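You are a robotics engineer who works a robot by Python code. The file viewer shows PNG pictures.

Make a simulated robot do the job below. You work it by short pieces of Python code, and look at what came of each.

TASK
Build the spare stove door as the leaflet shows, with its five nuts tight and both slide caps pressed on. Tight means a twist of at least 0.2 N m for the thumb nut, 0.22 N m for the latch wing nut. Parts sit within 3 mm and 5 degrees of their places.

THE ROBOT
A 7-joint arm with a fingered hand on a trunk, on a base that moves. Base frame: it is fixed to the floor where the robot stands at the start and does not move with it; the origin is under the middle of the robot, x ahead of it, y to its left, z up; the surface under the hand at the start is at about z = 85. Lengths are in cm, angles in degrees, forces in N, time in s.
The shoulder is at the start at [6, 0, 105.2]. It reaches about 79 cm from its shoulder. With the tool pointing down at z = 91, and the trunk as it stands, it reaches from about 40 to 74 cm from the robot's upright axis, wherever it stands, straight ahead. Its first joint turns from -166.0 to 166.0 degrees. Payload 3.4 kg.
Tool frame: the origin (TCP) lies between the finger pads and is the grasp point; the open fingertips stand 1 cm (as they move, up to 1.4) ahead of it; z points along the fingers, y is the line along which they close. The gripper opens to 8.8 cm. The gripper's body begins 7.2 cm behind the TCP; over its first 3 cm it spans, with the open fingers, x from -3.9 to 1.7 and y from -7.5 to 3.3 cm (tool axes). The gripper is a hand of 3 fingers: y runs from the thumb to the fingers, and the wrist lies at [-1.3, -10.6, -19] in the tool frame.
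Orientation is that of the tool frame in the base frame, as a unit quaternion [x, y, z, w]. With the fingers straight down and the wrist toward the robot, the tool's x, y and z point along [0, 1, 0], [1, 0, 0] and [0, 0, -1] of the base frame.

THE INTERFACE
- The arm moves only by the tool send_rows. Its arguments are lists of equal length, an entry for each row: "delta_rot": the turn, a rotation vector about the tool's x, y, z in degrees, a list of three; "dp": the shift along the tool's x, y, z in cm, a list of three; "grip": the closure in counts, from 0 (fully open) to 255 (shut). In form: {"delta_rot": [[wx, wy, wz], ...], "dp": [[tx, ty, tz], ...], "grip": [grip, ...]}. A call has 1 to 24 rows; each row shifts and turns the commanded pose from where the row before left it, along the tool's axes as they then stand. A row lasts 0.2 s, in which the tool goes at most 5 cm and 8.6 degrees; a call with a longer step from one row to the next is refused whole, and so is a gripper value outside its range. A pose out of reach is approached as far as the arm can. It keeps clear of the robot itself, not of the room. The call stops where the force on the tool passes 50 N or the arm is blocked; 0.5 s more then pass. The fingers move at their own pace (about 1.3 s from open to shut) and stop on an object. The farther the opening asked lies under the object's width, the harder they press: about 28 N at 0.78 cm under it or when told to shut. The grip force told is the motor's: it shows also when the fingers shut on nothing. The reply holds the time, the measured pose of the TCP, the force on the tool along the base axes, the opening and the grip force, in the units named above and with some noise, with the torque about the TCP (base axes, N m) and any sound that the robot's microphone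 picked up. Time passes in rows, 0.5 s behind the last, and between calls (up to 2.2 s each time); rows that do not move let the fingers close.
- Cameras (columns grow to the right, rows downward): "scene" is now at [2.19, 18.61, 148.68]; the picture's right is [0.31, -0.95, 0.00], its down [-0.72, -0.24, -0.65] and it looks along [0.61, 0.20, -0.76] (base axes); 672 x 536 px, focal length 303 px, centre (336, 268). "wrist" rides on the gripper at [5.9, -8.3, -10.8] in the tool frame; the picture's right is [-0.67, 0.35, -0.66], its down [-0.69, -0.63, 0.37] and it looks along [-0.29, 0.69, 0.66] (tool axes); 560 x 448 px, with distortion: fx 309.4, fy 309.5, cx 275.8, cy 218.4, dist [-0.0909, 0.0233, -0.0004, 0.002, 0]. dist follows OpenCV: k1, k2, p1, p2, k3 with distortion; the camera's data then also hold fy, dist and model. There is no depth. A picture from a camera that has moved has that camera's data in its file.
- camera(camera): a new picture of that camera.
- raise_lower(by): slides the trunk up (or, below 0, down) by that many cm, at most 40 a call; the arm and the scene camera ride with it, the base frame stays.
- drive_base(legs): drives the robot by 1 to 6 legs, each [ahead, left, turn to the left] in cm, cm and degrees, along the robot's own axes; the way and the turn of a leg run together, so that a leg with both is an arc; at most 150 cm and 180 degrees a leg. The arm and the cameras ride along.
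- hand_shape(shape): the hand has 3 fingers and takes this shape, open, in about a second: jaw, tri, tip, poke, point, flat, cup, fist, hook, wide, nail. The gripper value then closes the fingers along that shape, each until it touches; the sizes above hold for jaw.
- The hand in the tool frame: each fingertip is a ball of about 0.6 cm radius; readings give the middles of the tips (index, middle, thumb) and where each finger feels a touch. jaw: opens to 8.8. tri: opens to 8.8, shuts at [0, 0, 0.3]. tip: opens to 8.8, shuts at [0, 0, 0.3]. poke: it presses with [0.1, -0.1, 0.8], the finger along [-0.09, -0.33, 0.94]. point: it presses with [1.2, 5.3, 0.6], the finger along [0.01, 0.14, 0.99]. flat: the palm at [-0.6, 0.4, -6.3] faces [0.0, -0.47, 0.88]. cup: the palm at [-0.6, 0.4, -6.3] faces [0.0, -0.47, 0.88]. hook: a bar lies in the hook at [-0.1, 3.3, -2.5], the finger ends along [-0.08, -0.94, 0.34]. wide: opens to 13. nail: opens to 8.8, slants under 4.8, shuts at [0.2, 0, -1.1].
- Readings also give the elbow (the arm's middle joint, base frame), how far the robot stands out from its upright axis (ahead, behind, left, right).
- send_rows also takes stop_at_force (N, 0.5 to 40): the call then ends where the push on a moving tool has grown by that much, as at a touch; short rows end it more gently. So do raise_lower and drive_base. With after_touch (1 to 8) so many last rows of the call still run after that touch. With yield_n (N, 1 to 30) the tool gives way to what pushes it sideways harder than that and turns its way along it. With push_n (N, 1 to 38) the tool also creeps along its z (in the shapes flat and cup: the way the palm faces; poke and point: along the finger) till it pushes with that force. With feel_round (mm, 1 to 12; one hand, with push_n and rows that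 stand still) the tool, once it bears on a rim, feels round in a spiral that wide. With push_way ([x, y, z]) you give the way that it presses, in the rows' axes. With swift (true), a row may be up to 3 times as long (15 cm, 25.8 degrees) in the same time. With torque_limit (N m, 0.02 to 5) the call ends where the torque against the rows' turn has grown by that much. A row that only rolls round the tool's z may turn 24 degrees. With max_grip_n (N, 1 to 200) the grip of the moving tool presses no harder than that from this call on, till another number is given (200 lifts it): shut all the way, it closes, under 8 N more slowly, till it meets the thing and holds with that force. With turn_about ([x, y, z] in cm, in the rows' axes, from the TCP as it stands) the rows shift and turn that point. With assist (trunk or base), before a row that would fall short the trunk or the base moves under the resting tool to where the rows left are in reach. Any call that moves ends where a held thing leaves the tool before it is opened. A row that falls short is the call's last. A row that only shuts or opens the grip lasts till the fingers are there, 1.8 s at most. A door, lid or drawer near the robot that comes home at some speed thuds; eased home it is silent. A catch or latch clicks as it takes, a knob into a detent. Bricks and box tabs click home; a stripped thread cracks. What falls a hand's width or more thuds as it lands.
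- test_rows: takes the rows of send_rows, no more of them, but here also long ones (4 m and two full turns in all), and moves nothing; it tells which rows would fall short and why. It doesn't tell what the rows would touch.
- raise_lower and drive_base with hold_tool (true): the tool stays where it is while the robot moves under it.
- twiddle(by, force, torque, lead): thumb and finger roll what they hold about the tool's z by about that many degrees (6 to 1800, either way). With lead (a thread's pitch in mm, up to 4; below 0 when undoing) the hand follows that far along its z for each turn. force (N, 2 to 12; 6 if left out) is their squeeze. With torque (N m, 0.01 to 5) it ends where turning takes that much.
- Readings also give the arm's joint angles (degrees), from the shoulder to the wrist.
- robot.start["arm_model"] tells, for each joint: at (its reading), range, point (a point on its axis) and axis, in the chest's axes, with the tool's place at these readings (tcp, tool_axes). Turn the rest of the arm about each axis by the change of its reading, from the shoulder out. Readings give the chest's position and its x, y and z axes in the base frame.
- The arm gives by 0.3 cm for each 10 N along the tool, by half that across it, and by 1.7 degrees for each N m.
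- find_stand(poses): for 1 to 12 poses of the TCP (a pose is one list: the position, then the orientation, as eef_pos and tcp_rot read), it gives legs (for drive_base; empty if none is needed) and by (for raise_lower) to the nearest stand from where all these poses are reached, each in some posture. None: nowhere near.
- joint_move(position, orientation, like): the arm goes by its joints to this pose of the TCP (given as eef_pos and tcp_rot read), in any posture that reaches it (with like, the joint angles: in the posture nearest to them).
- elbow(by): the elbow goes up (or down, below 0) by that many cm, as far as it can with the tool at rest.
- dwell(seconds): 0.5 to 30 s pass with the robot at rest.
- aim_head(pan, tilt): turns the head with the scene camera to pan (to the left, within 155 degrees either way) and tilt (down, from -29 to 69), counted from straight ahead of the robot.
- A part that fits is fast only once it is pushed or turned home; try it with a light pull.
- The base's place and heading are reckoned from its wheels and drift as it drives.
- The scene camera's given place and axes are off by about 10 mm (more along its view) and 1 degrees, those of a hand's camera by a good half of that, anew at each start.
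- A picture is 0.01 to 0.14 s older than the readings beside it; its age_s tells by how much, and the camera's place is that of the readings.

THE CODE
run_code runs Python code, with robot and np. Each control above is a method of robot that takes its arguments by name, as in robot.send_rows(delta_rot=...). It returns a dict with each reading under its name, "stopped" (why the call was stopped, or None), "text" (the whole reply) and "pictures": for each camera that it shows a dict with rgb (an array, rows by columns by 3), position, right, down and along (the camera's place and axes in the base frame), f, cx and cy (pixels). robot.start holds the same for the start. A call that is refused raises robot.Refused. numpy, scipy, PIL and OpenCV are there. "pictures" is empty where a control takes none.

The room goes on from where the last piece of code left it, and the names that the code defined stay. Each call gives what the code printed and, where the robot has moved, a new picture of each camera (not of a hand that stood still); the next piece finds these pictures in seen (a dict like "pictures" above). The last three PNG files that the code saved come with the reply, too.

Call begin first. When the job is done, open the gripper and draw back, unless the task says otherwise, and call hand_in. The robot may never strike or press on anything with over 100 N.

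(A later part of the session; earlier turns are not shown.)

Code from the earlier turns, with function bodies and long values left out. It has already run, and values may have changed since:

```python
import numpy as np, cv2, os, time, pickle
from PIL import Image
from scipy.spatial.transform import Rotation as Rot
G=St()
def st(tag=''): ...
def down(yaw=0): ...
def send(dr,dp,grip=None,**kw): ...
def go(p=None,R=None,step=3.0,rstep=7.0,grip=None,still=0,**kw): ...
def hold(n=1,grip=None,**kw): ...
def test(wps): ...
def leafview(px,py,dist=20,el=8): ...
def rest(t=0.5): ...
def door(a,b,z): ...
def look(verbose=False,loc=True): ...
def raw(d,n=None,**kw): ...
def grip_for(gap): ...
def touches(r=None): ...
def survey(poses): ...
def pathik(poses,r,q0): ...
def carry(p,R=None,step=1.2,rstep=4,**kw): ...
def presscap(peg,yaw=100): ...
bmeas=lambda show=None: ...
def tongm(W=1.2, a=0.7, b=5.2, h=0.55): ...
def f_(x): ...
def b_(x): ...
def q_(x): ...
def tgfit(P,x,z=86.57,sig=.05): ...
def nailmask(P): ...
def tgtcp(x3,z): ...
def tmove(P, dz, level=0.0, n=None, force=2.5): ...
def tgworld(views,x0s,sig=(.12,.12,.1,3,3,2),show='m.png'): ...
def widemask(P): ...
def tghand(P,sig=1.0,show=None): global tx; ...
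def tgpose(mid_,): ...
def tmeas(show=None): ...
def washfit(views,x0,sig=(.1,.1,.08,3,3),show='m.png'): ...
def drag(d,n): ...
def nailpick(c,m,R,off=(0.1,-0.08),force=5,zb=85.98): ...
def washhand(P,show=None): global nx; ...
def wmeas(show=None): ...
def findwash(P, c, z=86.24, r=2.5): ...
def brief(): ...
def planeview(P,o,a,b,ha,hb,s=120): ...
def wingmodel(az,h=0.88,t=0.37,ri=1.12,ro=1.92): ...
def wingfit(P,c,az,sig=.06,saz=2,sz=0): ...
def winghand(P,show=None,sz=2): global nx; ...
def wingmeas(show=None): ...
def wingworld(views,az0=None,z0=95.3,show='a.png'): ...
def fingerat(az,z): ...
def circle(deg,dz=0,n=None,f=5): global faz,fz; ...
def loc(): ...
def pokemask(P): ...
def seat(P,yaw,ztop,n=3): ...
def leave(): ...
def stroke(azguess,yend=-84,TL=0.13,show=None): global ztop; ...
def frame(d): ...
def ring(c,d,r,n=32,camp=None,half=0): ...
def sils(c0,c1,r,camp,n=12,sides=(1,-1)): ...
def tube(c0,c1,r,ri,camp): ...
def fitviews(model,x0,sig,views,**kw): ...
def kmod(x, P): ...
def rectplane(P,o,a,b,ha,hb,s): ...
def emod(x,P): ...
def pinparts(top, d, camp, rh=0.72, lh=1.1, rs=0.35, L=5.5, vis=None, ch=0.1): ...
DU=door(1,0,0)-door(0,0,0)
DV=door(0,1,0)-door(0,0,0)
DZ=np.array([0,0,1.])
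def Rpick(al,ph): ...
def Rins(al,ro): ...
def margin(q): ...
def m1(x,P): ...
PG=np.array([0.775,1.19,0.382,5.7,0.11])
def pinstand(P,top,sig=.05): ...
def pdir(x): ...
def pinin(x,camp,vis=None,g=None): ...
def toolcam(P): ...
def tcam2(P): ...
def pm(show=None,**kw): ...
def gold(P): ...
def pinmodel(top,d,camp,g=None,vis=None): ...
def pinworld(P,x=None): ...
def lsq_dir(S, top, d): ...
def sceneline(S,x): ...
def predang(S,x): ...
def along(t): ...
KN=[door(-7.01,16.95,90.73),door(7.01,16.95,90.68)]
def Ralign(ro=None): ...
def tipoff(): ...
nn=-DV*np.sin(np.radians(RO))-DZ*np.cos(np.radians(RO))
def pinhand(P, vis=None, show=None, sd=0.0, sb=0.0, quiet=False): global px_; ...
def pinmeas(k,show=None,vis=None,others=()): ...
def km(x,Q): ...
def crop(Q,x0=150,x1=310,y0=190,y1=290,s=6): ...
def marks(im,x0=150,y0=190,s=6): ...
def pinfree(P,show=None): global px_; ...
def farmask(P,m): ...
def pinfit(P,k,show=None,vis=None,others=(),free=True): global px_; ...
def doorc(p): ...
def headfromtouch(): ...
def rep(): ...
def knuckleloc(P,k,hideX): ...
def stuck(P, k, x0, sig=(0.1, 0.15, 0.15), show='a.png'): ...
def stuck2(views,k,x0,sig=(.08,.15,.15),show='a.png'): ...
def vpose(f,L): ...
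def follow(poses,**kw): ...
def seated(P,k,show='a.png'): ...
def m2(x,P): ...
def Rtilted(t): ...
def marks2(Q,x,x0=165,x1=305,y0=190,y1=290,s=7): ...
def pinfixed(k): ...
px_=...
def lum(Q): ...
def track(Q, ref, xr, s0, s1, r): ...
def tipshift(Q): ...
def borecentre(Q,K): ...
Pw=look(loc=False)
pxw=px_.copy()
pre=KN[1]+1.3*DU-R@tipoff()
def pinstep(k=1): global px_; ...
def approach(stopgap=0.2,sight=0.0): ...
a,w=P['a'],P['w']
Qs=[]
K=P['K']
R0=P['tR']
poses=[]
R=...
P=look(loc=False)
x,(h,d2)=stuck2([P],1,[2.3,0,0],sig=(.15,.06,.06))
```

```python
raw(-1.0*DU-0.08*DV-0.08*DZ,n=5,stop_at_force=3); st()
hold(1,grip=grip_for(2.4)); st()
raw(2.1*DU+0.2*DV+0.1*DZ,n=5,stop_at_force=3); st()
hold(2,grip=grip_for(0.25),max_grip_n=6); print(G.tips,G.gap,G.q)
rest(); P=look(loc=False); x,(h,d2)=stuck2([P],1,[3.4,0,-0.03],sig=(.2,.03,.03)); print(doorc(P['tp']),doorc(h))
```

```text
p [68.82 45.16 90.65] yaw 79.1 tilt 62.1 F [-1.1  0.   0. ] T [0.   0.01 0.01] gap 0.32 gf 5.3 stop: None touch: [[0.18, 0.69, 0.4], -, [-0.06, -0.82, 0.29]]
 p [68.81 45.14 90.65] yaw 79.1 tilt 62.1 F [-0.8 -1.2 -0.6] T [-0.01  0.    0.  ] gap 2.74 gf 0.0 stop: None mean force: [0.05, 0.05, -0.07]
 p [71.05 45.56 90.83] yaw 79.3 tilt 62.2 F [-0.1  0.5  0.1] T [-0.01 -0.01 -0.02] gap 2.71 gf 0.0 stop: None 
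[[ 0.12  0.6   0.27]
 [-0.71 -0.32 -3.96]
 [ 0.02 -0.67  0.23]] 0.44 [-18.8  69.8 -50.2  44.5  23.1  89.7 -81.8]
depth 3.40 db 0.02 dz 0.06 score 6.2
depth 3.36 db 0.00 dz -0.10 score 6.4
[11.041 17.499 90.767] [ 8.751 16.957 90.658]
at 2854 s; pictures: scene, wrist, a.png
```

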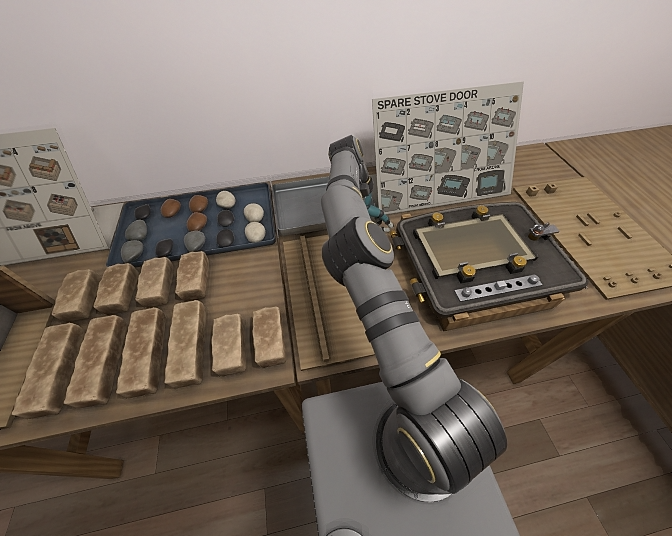

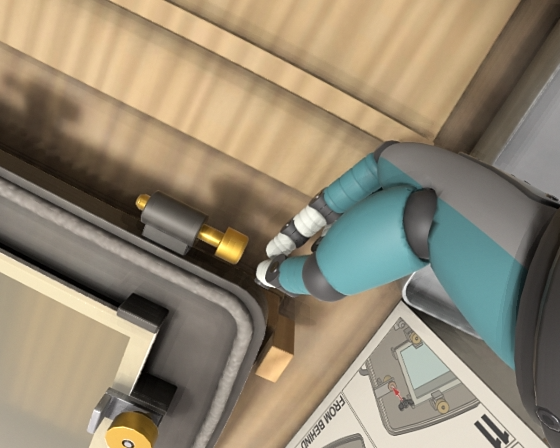

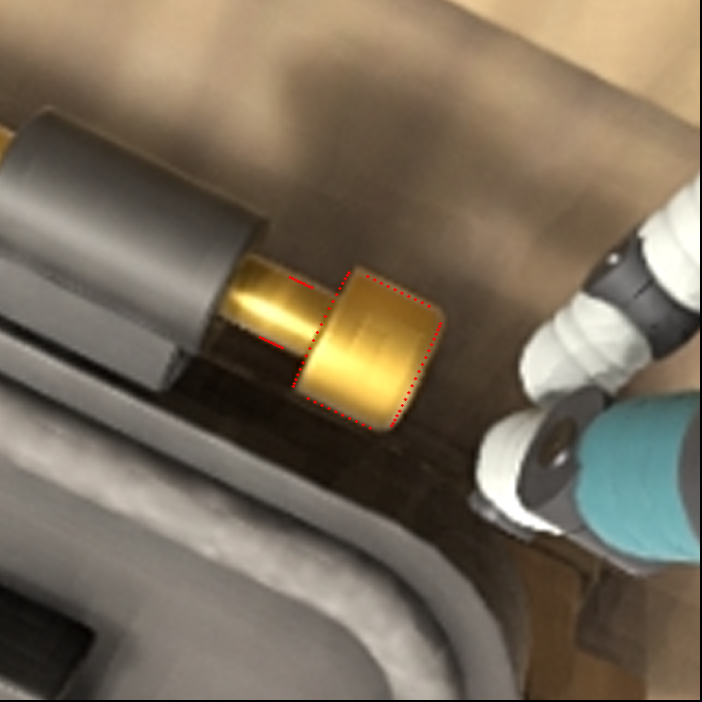

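```python
import inspect
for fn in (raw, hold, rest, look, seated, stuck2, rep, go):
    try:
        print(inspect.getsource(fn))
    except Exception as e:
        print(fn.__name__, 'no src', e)
print(G.p, G.tips, G.gap)
print(doorc(G.p), P['K'], doorc(P['K']))
print(DU,DV,DZ,nn)
```

```text
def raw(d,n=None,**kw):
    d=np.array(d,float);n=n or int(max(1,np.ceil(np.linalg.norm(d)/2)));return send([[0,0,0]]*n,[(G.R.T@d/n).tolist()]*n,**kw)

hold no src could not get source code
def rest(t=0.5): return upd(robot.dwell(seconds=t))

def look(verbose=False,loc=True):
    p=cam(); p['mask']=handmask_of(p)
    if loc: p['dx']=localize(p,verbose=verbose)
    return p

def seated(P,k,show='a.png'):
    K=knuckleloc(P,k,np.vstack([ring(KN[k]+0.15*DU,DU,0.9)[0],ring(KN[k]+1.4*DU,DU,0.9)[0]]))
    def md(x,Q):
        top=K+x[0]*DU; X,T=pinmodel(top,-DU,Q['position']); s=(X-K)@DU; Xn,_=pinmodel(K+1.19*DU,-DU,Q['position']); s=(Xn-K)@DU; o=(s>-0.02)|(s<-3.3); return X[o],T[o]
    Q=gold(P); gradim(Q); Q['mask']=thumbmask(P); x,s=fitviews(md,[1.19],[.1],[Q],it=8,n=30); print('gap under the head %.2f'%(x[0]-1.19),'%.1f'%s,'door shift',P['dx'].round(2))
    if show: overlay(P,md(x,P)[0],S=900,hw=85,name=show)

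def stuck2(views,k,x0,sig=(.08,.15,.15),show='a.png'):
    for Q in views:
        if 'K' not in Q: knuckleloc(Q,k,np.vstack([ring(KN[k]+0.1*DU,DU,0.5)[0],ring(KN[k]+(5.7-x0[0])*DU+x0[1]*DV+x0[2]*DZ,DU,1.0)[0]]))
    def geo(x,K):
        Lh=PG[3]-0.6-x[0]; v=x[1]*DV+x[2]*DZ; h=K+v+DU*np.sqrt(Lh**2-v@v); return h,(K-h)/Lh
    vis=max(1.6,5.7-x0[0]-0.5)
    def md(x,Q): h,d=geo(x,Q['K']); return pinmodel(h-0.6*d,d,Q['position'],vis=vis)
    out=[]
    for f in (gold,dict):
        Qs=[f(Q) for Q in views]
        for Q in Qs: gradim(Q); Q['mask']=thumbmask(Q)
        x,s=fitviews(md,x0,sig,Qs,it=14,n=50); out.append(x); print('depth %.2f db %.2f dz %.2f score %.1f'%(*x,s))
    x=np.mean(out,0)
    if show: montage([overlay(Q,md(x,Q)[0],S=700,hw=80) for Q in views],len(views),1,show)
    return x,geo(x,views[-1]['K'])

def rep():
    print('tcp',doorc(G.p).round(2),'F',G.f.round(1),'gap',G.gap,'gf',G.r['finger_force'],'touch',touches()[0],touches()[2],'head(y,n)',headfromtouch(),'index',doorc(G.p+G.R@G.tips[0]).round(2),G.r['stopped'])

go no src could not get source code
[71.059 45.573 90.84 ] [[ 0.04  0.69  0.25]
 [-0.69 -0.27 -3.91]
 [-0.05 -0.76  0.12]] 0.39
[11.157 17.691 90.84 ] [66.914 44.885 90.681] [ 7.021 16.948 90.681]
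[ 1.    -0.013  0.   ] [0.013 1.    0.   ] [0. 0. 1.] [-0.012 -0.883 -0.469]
at 2854 s; pictures: none, as the robot has not moved
```

```python
P=look(loc=False); x,(h,d)=stuck2([P],1,[3.4,0,0]); K=P['K']
print(doorc(K),doorc(h), P['tp'], G.p)
print('tips world', [doorc(G.p+G.R@t).round(2) for t in G.tips])
print('R', G.R.round(2))
```

```text
depth 3.29 db -0.01 dz -0.29 score 6.5
depth 3.36 db 0.00 dz -0.11 score 6.3
[ 7.023 16.95  90.68 ] [ 8.796 16.946 90.481] [70.943 45.385 90.77 ] [71.059 45.573 90.84 ]
tips world [array([11.08, 17.83, 90.12]), array([13.24, 20.44, 92.82]), array([11.09, 17.22, 91.45])]
R [[-0.92  0.09 -0.39]
 [ 0.38  0.47 -0.8 ]
 [ 0.11 -0.88 -0.47]]
at 2854 s; pictures: a.png
```

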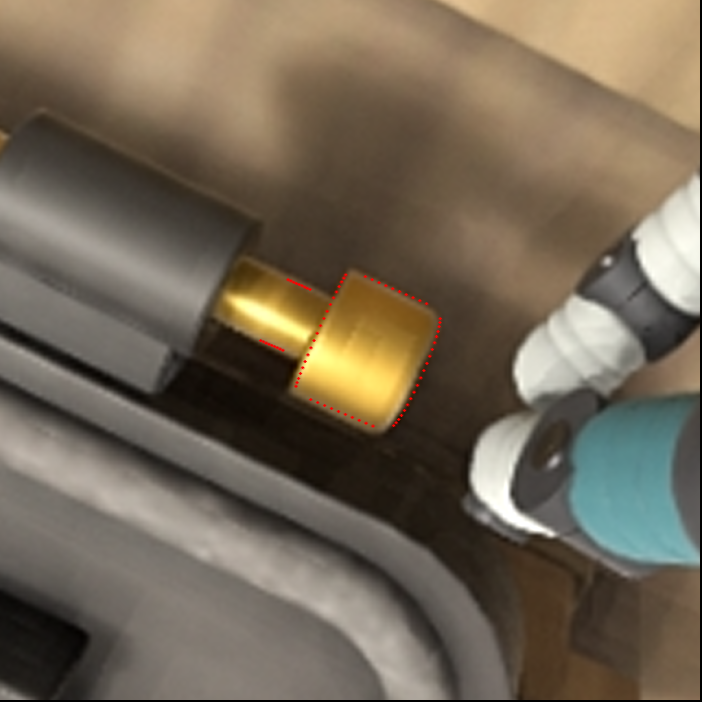

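```python
ip=0.75*np.array([0.12,0.6,0.27])+0.25*np.array([0.02,-0.67,0.23])
depth=3.35
tg=K+(5.7-depth+0.95)*DU-0.06*DZ-P['tR']@ip
print(doorc(tg), tg-P['tp'])
raw(tg-P['tp'],n=2,stop_at_force=2); rep()
P=look(loc=False)
from PIL import Image
Image.fromarray(P['rgb']).resize((1120,896)).save('a.png')
```

```text
[10.486 16.991 90.978] [-0.564 -0.504  0.208]
tcp [10.55 17.03 90.99] F [ 0.4 -0.2 -0.5] gap 0.39 gf 0.1 touch None None head(y,n) None index [10.48 17.17 90.27] None
at 2855 s; pictures: scene, wrist, a.png
```

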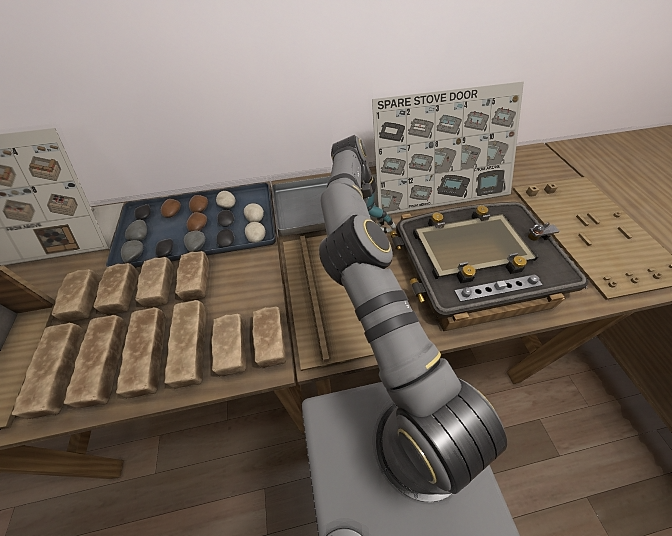

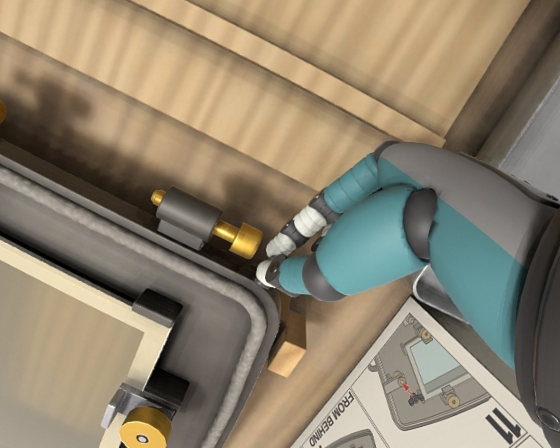

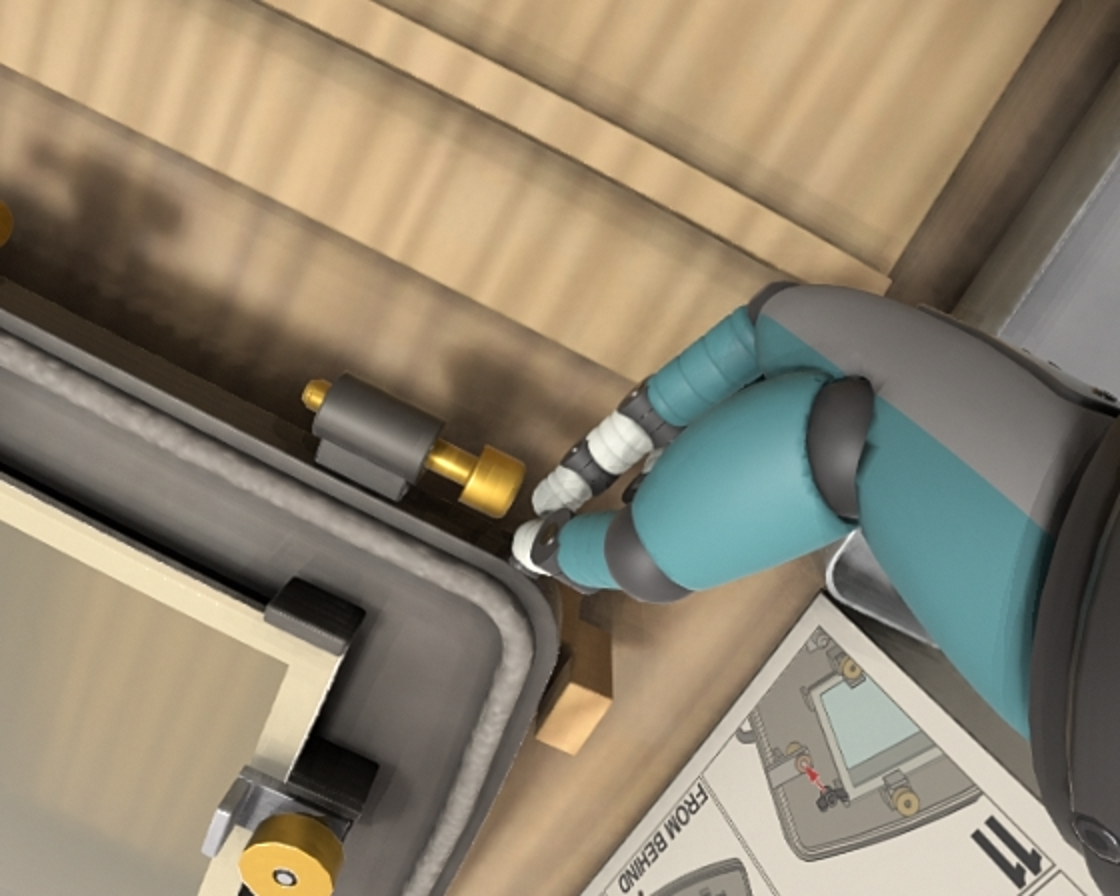

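```python
rest(); f0=G.fm.copy(); print('f0',f0)
raw(-0.08*DV+0.08*DZ,n=1,stop_at_force=2); rep()
for i in range(5):
    raw(-0.35*DU,n=2,stop_at_force=5); rep()
    if G.r['stopped'] or (G.f-f0)@DU>3: break
P=look(loc=False)
Image.fromarray(P['rgb']).resize((1120,896)).save('a.png')
```

```text
f0 [0.154 0.261 0.07 ]
tcp [10.44 16.82 91.05] F [0.2 0.  0.1] gap 0.39 gf 0.1 touch None None head(y,n) None index [10.37 16.96 90.33] None
tcp [10.03 16.93 90.97] F [0.  0.3 0. ] gap 0.39 gf 0.0 touch None None head(y,n) None index [ 9.95 17.07 90.25] None
tcp [ 9.88 16.91 90.99] F [ 0.2  0.2 -1. ] gap 0.43 gf 0.1 touch None [-0.48 -0.92  0.93] head(y,n) None index [ 9.8  17.05 90.27] None
tcp [ 9.42 16.89 90.86] F [1.7 1.8 0. ] gap 0.31 gf 0.1 touch None [-0.42 -0.92  0.93] head(y,n) None index [ 9.34 17.03 90.14] None
tcp [ 9.09 16.98 90.91] F [ 1.   1.5 -0.4] gap 0.51 gf 0.1 touch None [-0.57 -1.01  0.88] head(y,n) None index [ 9.01 17.12 90.19] None
tcp [ 8.84 17.1  90.98] F [2.8 1.7 0.4] gap 0.36 gf 0.2 touch [0.51 0.61 0.51] [-0.52 -0.87  1.03] head(y,n) [-0.13  0.63] index [ 8.77 17.24 90.26] None
at 2860 s; pictures: scene, wrist, a.png
```

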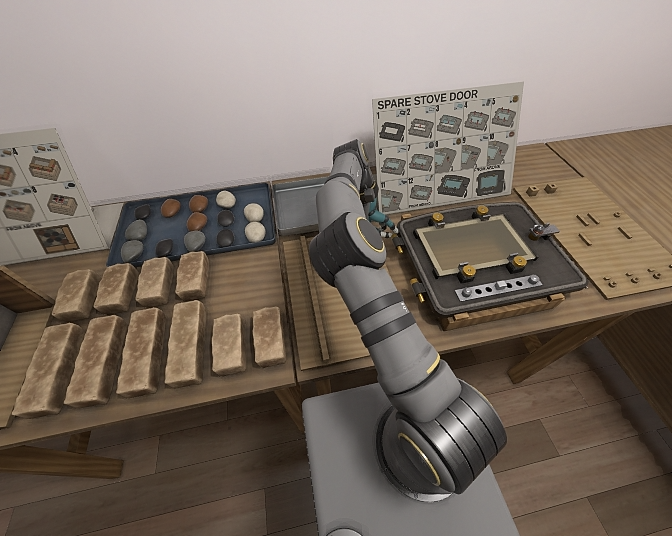

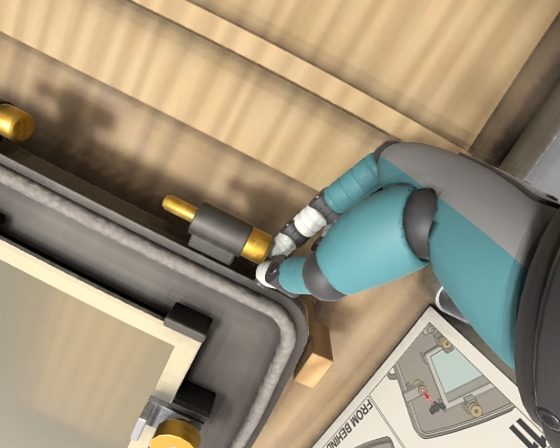

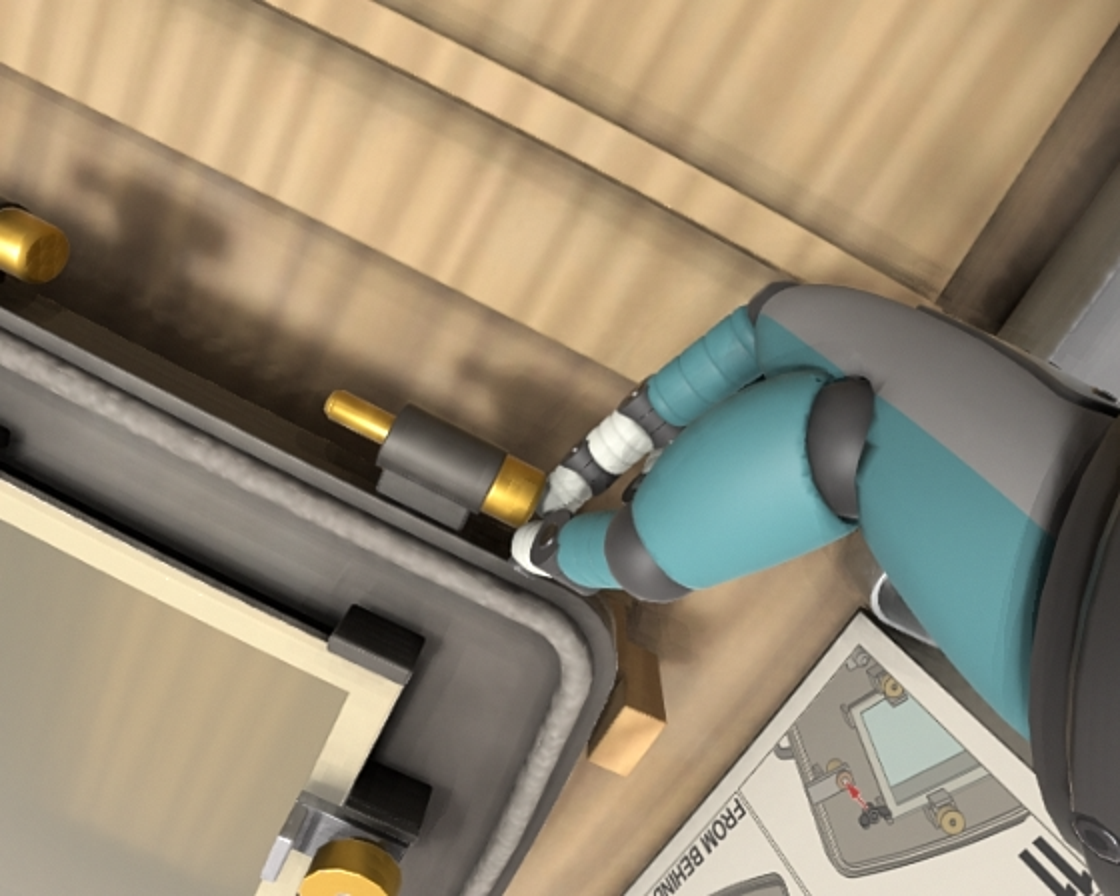

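```python
raw(0.06*DV,n=1); 
for i in range(5):
    raw(-0.08*DU,n=1,stop_at_force=8); hold(2); fa=(G.fm-f0)@DU
    print('axial %.1f'%fa,G.fm.round(1),doorc(G.p).round(2),G.r.get('sound'),touches()[0],touches()[2])
    if fa>7.5: break
print(G.r['text'])
raw(1.0*DU+0.2*DV,n=3); rest(); P=look(loc=False); 
try: seated(P,1)
except Exception as e: print('err',e)
```

```text
axial 3.1 [ 3.2 -0.2 -0.2] [ 8.81 16.94 91.  ] None None None
axial 5.6 [ 5.7 -0.1  0.2] [ 8.76 16.95 90.97] None [0.36 0.46 0.49] [ 0.22 -0.08  0.29]
axial 7.3 [7.4 0.5 0.4] [ 8.79 16.86 91.  ] None [0.47 0.68 0.61] [ 0.12 -0.49  0.59]
axial 7.0 [ 7.1 -0.   0.7] [ 8.81 16.89 90.99] None [0.31 0.54 0.62] [ 0.25 -0.13  0.29]
axial 8.4 [8.5 0.3 0.6] [ 8.74 16.83 90.89] None [0.27 0.5  0.44] None
clock: 2869.7
eef_pos: [45.95, 67.05, 90.89]
tcp_rot: [-0.031, 0.856, -0.515, -0.044]
ft_force: [8.1, 4.2, 0.1]
mean force: [7.71, 3.63, 0.63]
torque: [0.04, -0.05, 0.03]
finger_gap: 0.0
finger_force: 2.4
shape: tip
fingertips: [[0.12, 0.47, 0.34], [-0.85, -0.24, -4.39], [-0.07, -0.38, 0.17]]
touch: [[0.27, 0.5, 0.44], -, -]
joint angles: [-24.8, 63.2, -51.3, 60.0, 21.2, 82.8, -84.4]
elbow: [18.5, 74.83, 114.94]
joints allow a turn about the tool's z of: [190.0, -30.0]
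trunk travel left (down, up): [-52.3, 6.7]
robot x, y, heading: [-5.62, 57.05, 21.8]
stands out: [63.8, 26.3, 26.6, 26.7]
chest position: [-5.46, 57.16, 104.94]
chest axes: [[0.9273, 0.3743, -0.0012], [-0.3743, 0.9273, -0.0008], [0.0008, 0.0012, 1.0]]
head pan, tilt: [-12.0, 52.0]
gap under the head 0.09 6.7 door shift [-0.04 -0.06  0.02 -0.07  0.15  0.09]
at 2871 s; pictures: scene, wrist, a.png
```

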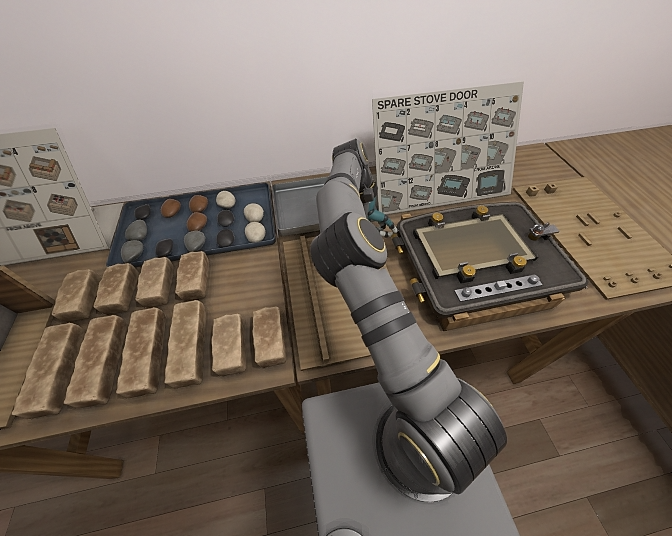

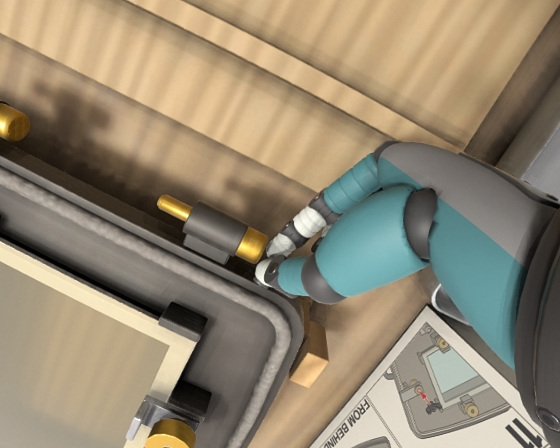

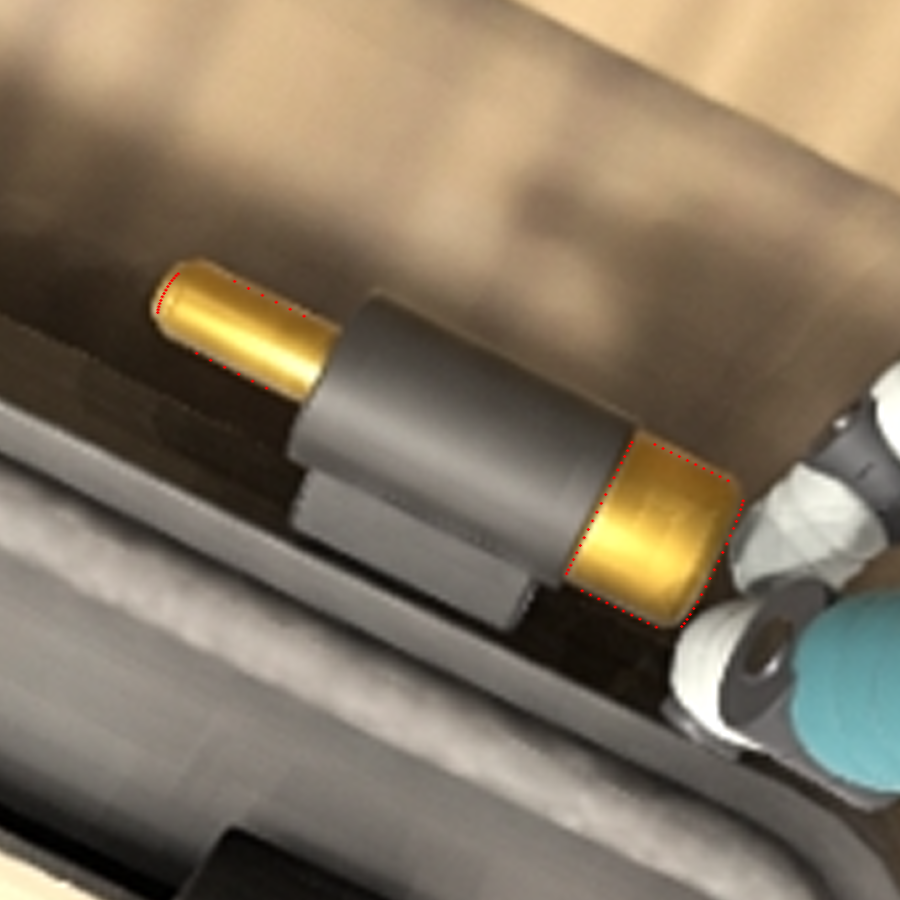

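```python
print(G.r['text']); print(doorc(G.p), doorc(P['tp']))
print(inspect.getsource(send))
```

```text
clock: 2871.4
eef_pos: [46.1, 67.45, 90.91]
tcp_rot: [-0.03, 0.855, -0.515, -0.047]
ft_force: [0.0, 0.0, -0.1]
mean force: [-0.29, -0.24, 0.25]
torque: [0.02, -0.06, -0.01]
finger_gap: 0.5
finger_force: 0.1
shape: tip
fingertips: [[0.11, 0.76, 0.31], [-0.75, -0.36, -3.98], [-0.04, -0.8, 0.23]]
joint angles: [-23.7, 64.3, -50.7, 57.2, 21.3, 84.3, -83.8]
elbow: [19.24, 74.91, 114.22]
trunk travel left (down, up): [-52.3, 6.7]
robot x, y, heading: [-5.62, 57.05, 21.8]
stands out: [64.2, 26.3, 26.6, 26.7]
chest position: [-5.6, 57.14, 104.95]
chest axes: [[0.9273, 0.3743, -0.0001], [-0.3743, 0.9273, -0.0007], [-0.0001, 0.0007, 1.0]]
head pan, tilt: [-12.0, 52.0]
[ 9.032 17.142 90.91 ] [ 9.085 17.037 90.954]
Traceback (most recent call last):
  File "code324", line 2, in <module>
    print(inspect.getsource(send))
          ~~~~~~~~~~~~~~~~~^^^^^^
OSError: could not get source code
at 2871 s; pictures: none, as the robot has not moved
```

```python
raw(0.9*DU+0.3*DV,n=2,stop_at_force=3); rep()
raw(0.5*DU-2*nn+np.array([0,0,1.]),n=3,stop_at_force=4); rep()
rest(); P=look(loc=False)
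try: seated(P,1)
except Exception as e: print('err',e)
print(test([(np.array([64,48,101.]),Rins(85,25)),(np.array([60,44,104.]),down(40))]))
```

```text
tcp [ 9.9  17.4  90.97] F [-0.2  0.2  0.5] gap 0.5 gf 0.0 touch None None head(y,n) None index [ 9.75 17.55 90.17] None
tcp [10.33 19.12 92.84] F [ 0.5  0.4 -0.4] gap 0.5 gf 0.0 touch None None head(y,n) None index [10.18 19.27 92.04] None
gap under the head -0.07 6.5 door shift [-0.06 -0.    0.03 -0.03  0.15  0.11]
every row is in reach
fingertips at the last pose, as now bent (base frame): [[38.6, 63.7, 103.7], [38.9, 62.4, 108.0], [38.0, 62.3, 103.8]]
at 2874 s; pictures: scene, wrist, a.png
```

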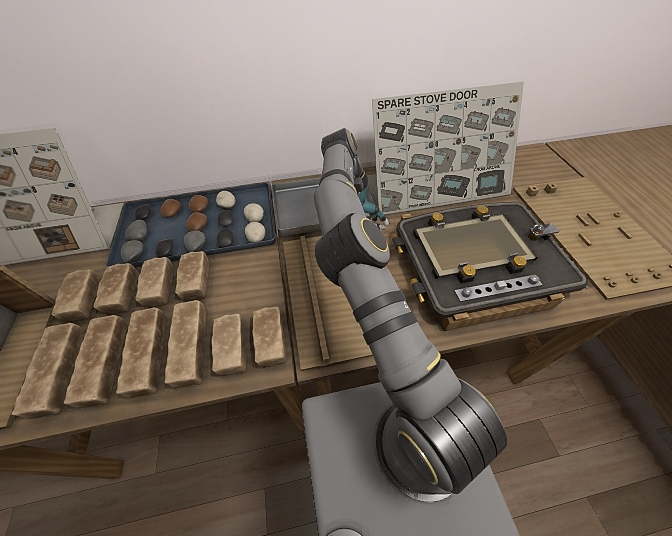

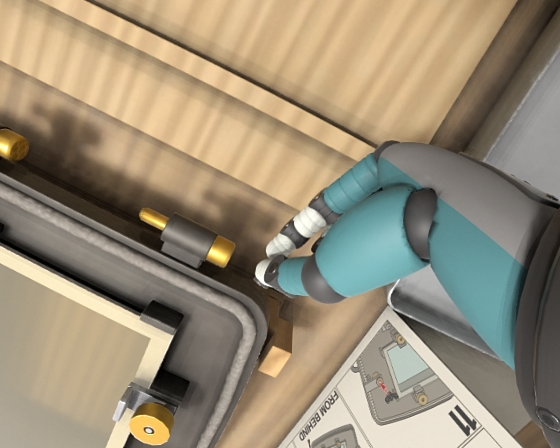

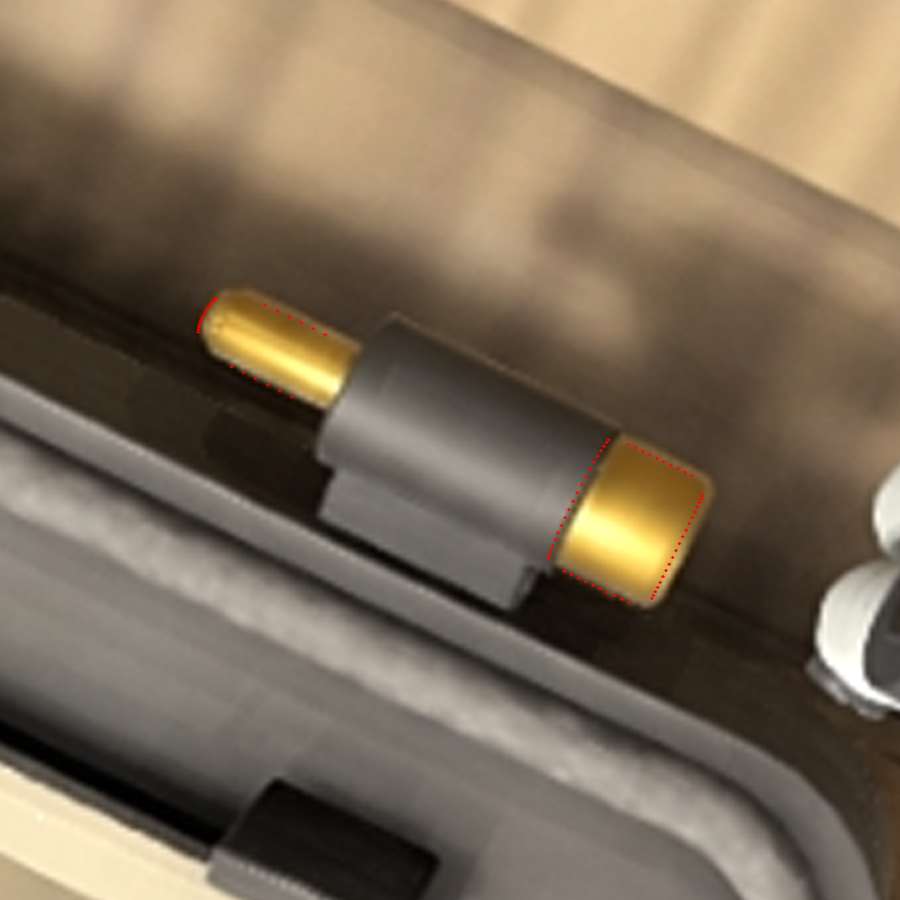

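```python
raw([-1.5,1.0,4.0],n=3,stop_at_force=5); rep()
go([64,48,101.],Rins(85,25)); rep()
go([60,44,104.],down(40)); rest(); st()
```

```text
tcp [ 9.07 20.15 96.79] F [-0.5  1.1  0.8] gap 0.5 gf 0.0 touch None None head(y,n) None index [ 8.92 20.3  95.99] None
tcp [  3.93  19.99 101.04] F [-0.5  0.3  0.3] gap 0.5 gf 0.0 touch None None head(y,n) None index [  3.79  20.55 100.45] None
 p [ 59.95  43.84 104.2 ] yaw 40.2 tilt 0.3 F [-0.4 -0.1  0.1] T [-0.01 -0.03  0.  ] gap 0.5 gf 0.1 stop: None mean force: [0.05, -0.23, 0.3]
at 2881 s; pictures: scene, wrist
```

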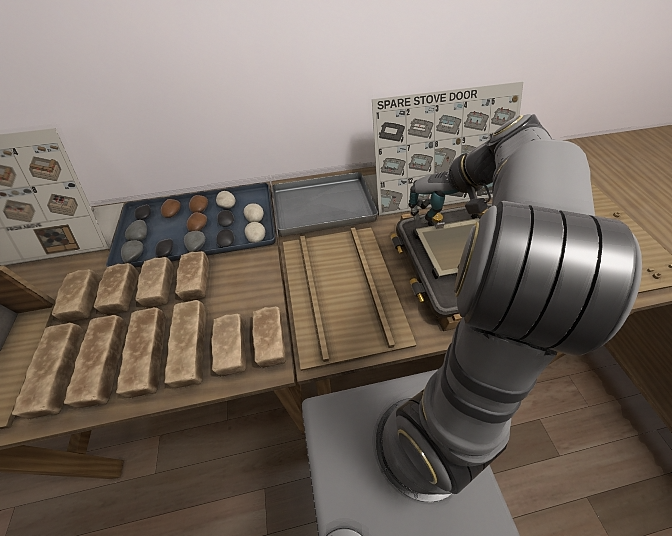

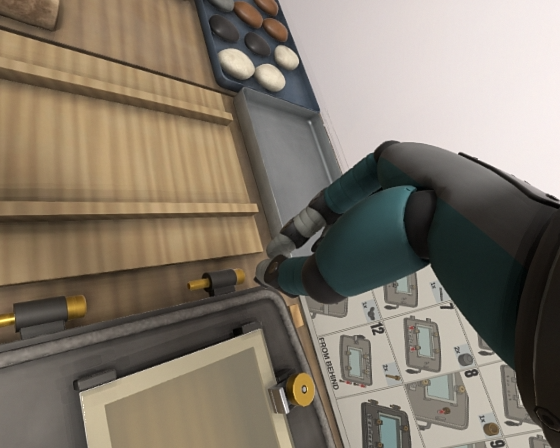

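```python
P=look(loc=False)
im=Image.fromarray(P['rgb']).crop((280,250,560,448)).rotate(105,expand=True,resample=Image.BICUBIC)
im=im.resize((im.width*4,im.height*4),Image.LANCZOS); im.save('a.png')
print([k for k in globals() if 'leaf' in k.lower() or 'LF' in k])
import os; print(sorted(os.listdir('.'))[:100])
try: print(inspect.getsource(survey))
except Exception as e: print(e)
```

```text
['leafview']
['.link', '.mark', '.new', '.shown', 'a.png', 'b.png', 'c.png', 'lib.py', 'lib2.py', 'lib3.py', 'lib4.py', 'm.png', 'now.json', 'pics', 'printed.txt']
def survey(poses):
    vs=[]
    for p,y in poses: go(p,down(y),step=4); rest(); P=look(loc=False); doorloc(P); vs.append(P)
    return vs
at 2881 s; pictures: a.png
```

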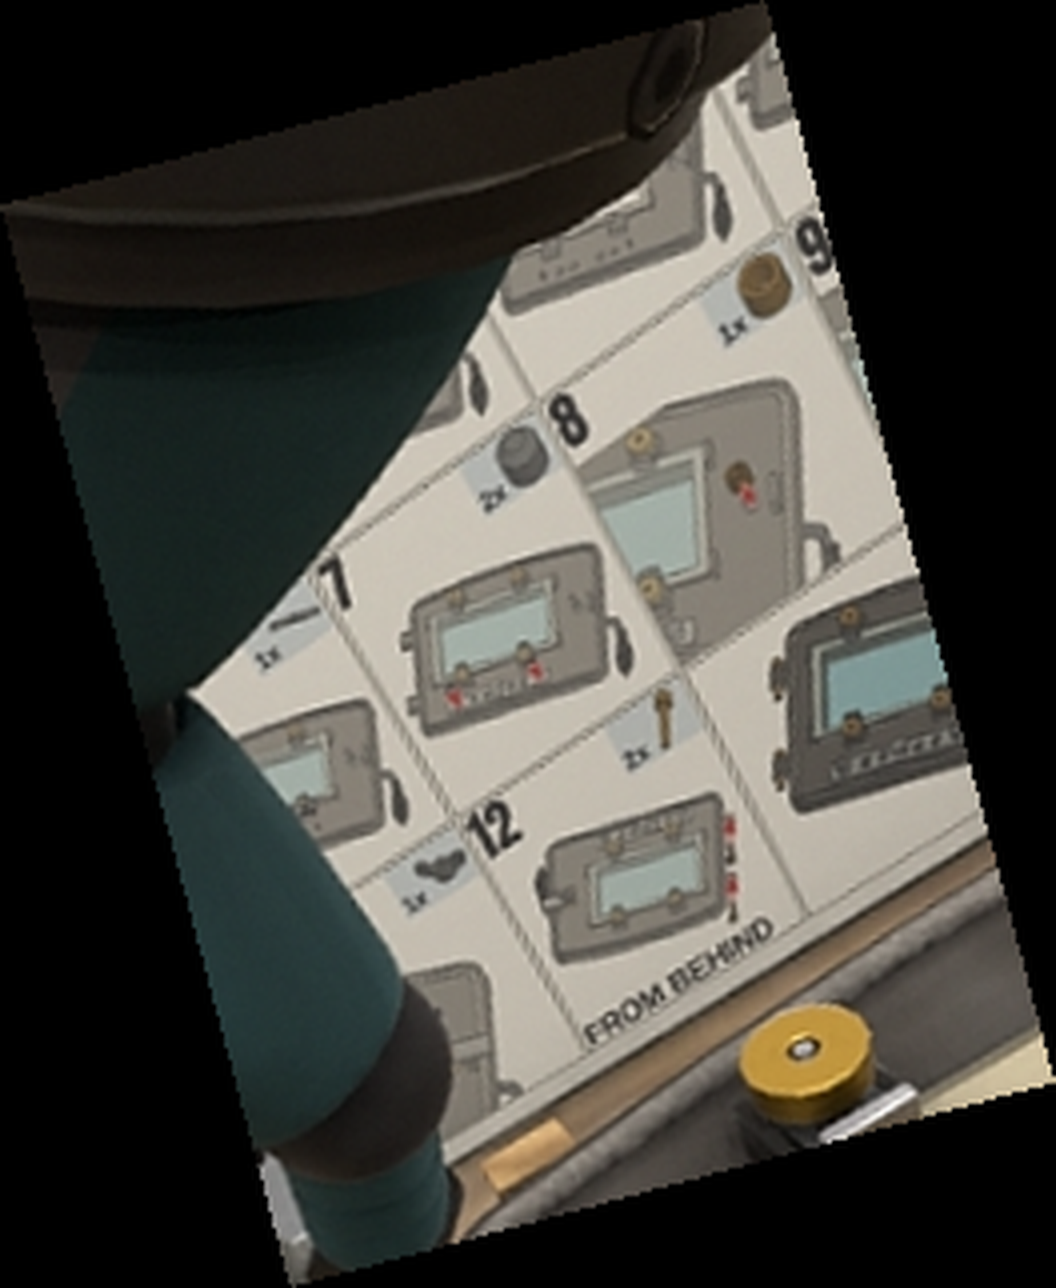

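```python
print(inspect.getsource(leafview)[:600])
print(doorc(G.p), door(0,0,91))
for p,y in [([50,32,107],40),([48,20,107],20),([50,12,107],0)]:
    print(test([(np.array(p,float),down(y))]))
```

```text
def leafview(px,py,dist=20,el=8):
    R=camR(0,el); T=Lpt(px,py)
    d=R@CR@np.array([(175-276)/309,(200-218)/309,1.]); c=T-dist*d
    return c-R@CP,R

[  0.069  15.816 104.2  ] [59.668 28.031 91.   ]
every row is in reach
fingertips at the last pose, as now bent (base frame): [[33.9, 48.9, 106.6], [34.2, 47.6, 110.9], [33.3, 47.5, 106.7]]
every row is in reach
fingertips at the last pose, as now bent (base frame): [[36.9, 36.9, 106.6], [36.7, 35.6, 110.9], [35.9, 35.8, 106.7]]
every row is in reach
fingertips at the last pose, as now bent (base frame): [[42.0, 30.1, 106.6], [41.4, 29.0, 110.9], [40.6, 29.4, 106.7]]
at 2881 s; pictures: scene, wrist
```

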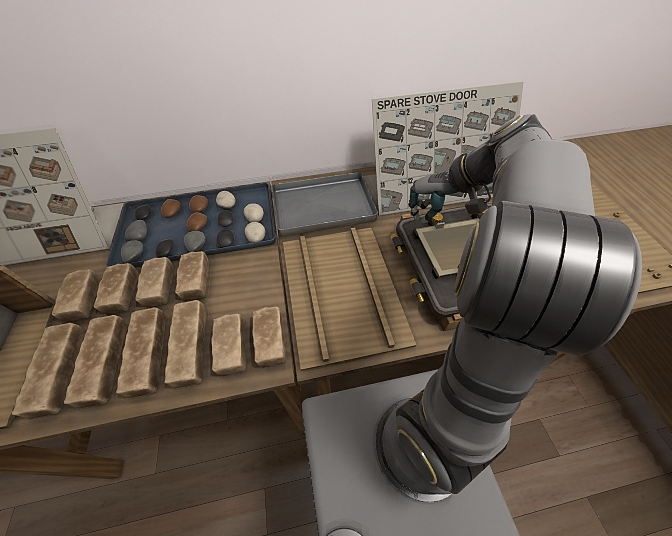

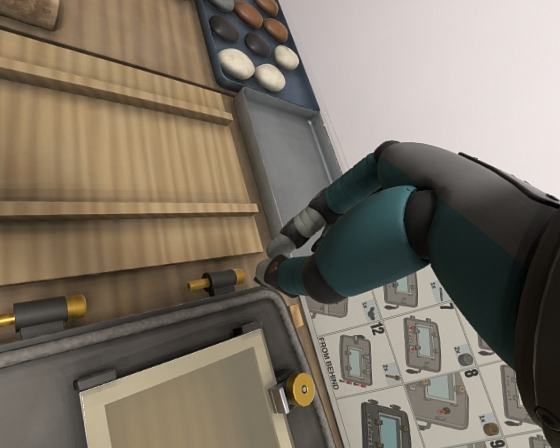

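```python
go([54,34,108],down(30),step=4); rest(); V=[look(loc=False)]
go([50,22,108],down(10),step=4); rest(); V.append(look(loc=False))
go([52,12,107],down(0),step=4); rest(); V.append(look(loc=False)); st()
for n,Q in zip('abc',V): Image.fromarray(Q['rgb']).resize((1120,896),Image.LANCZOS).save(n+'.png')
```

```text
p [ 52.11  11.89 107.19] yaw -0.1 tilt 0.1 F [-0.4  0.1 -0.2] T [-0.02  0.02 -0.02] gap 0.5 gf 0.1 stop: None mean force: [-0.34, -0.25, 0.23]
at 2886 s; pictures: scene, wrist, a.png, b.png, c.png
```

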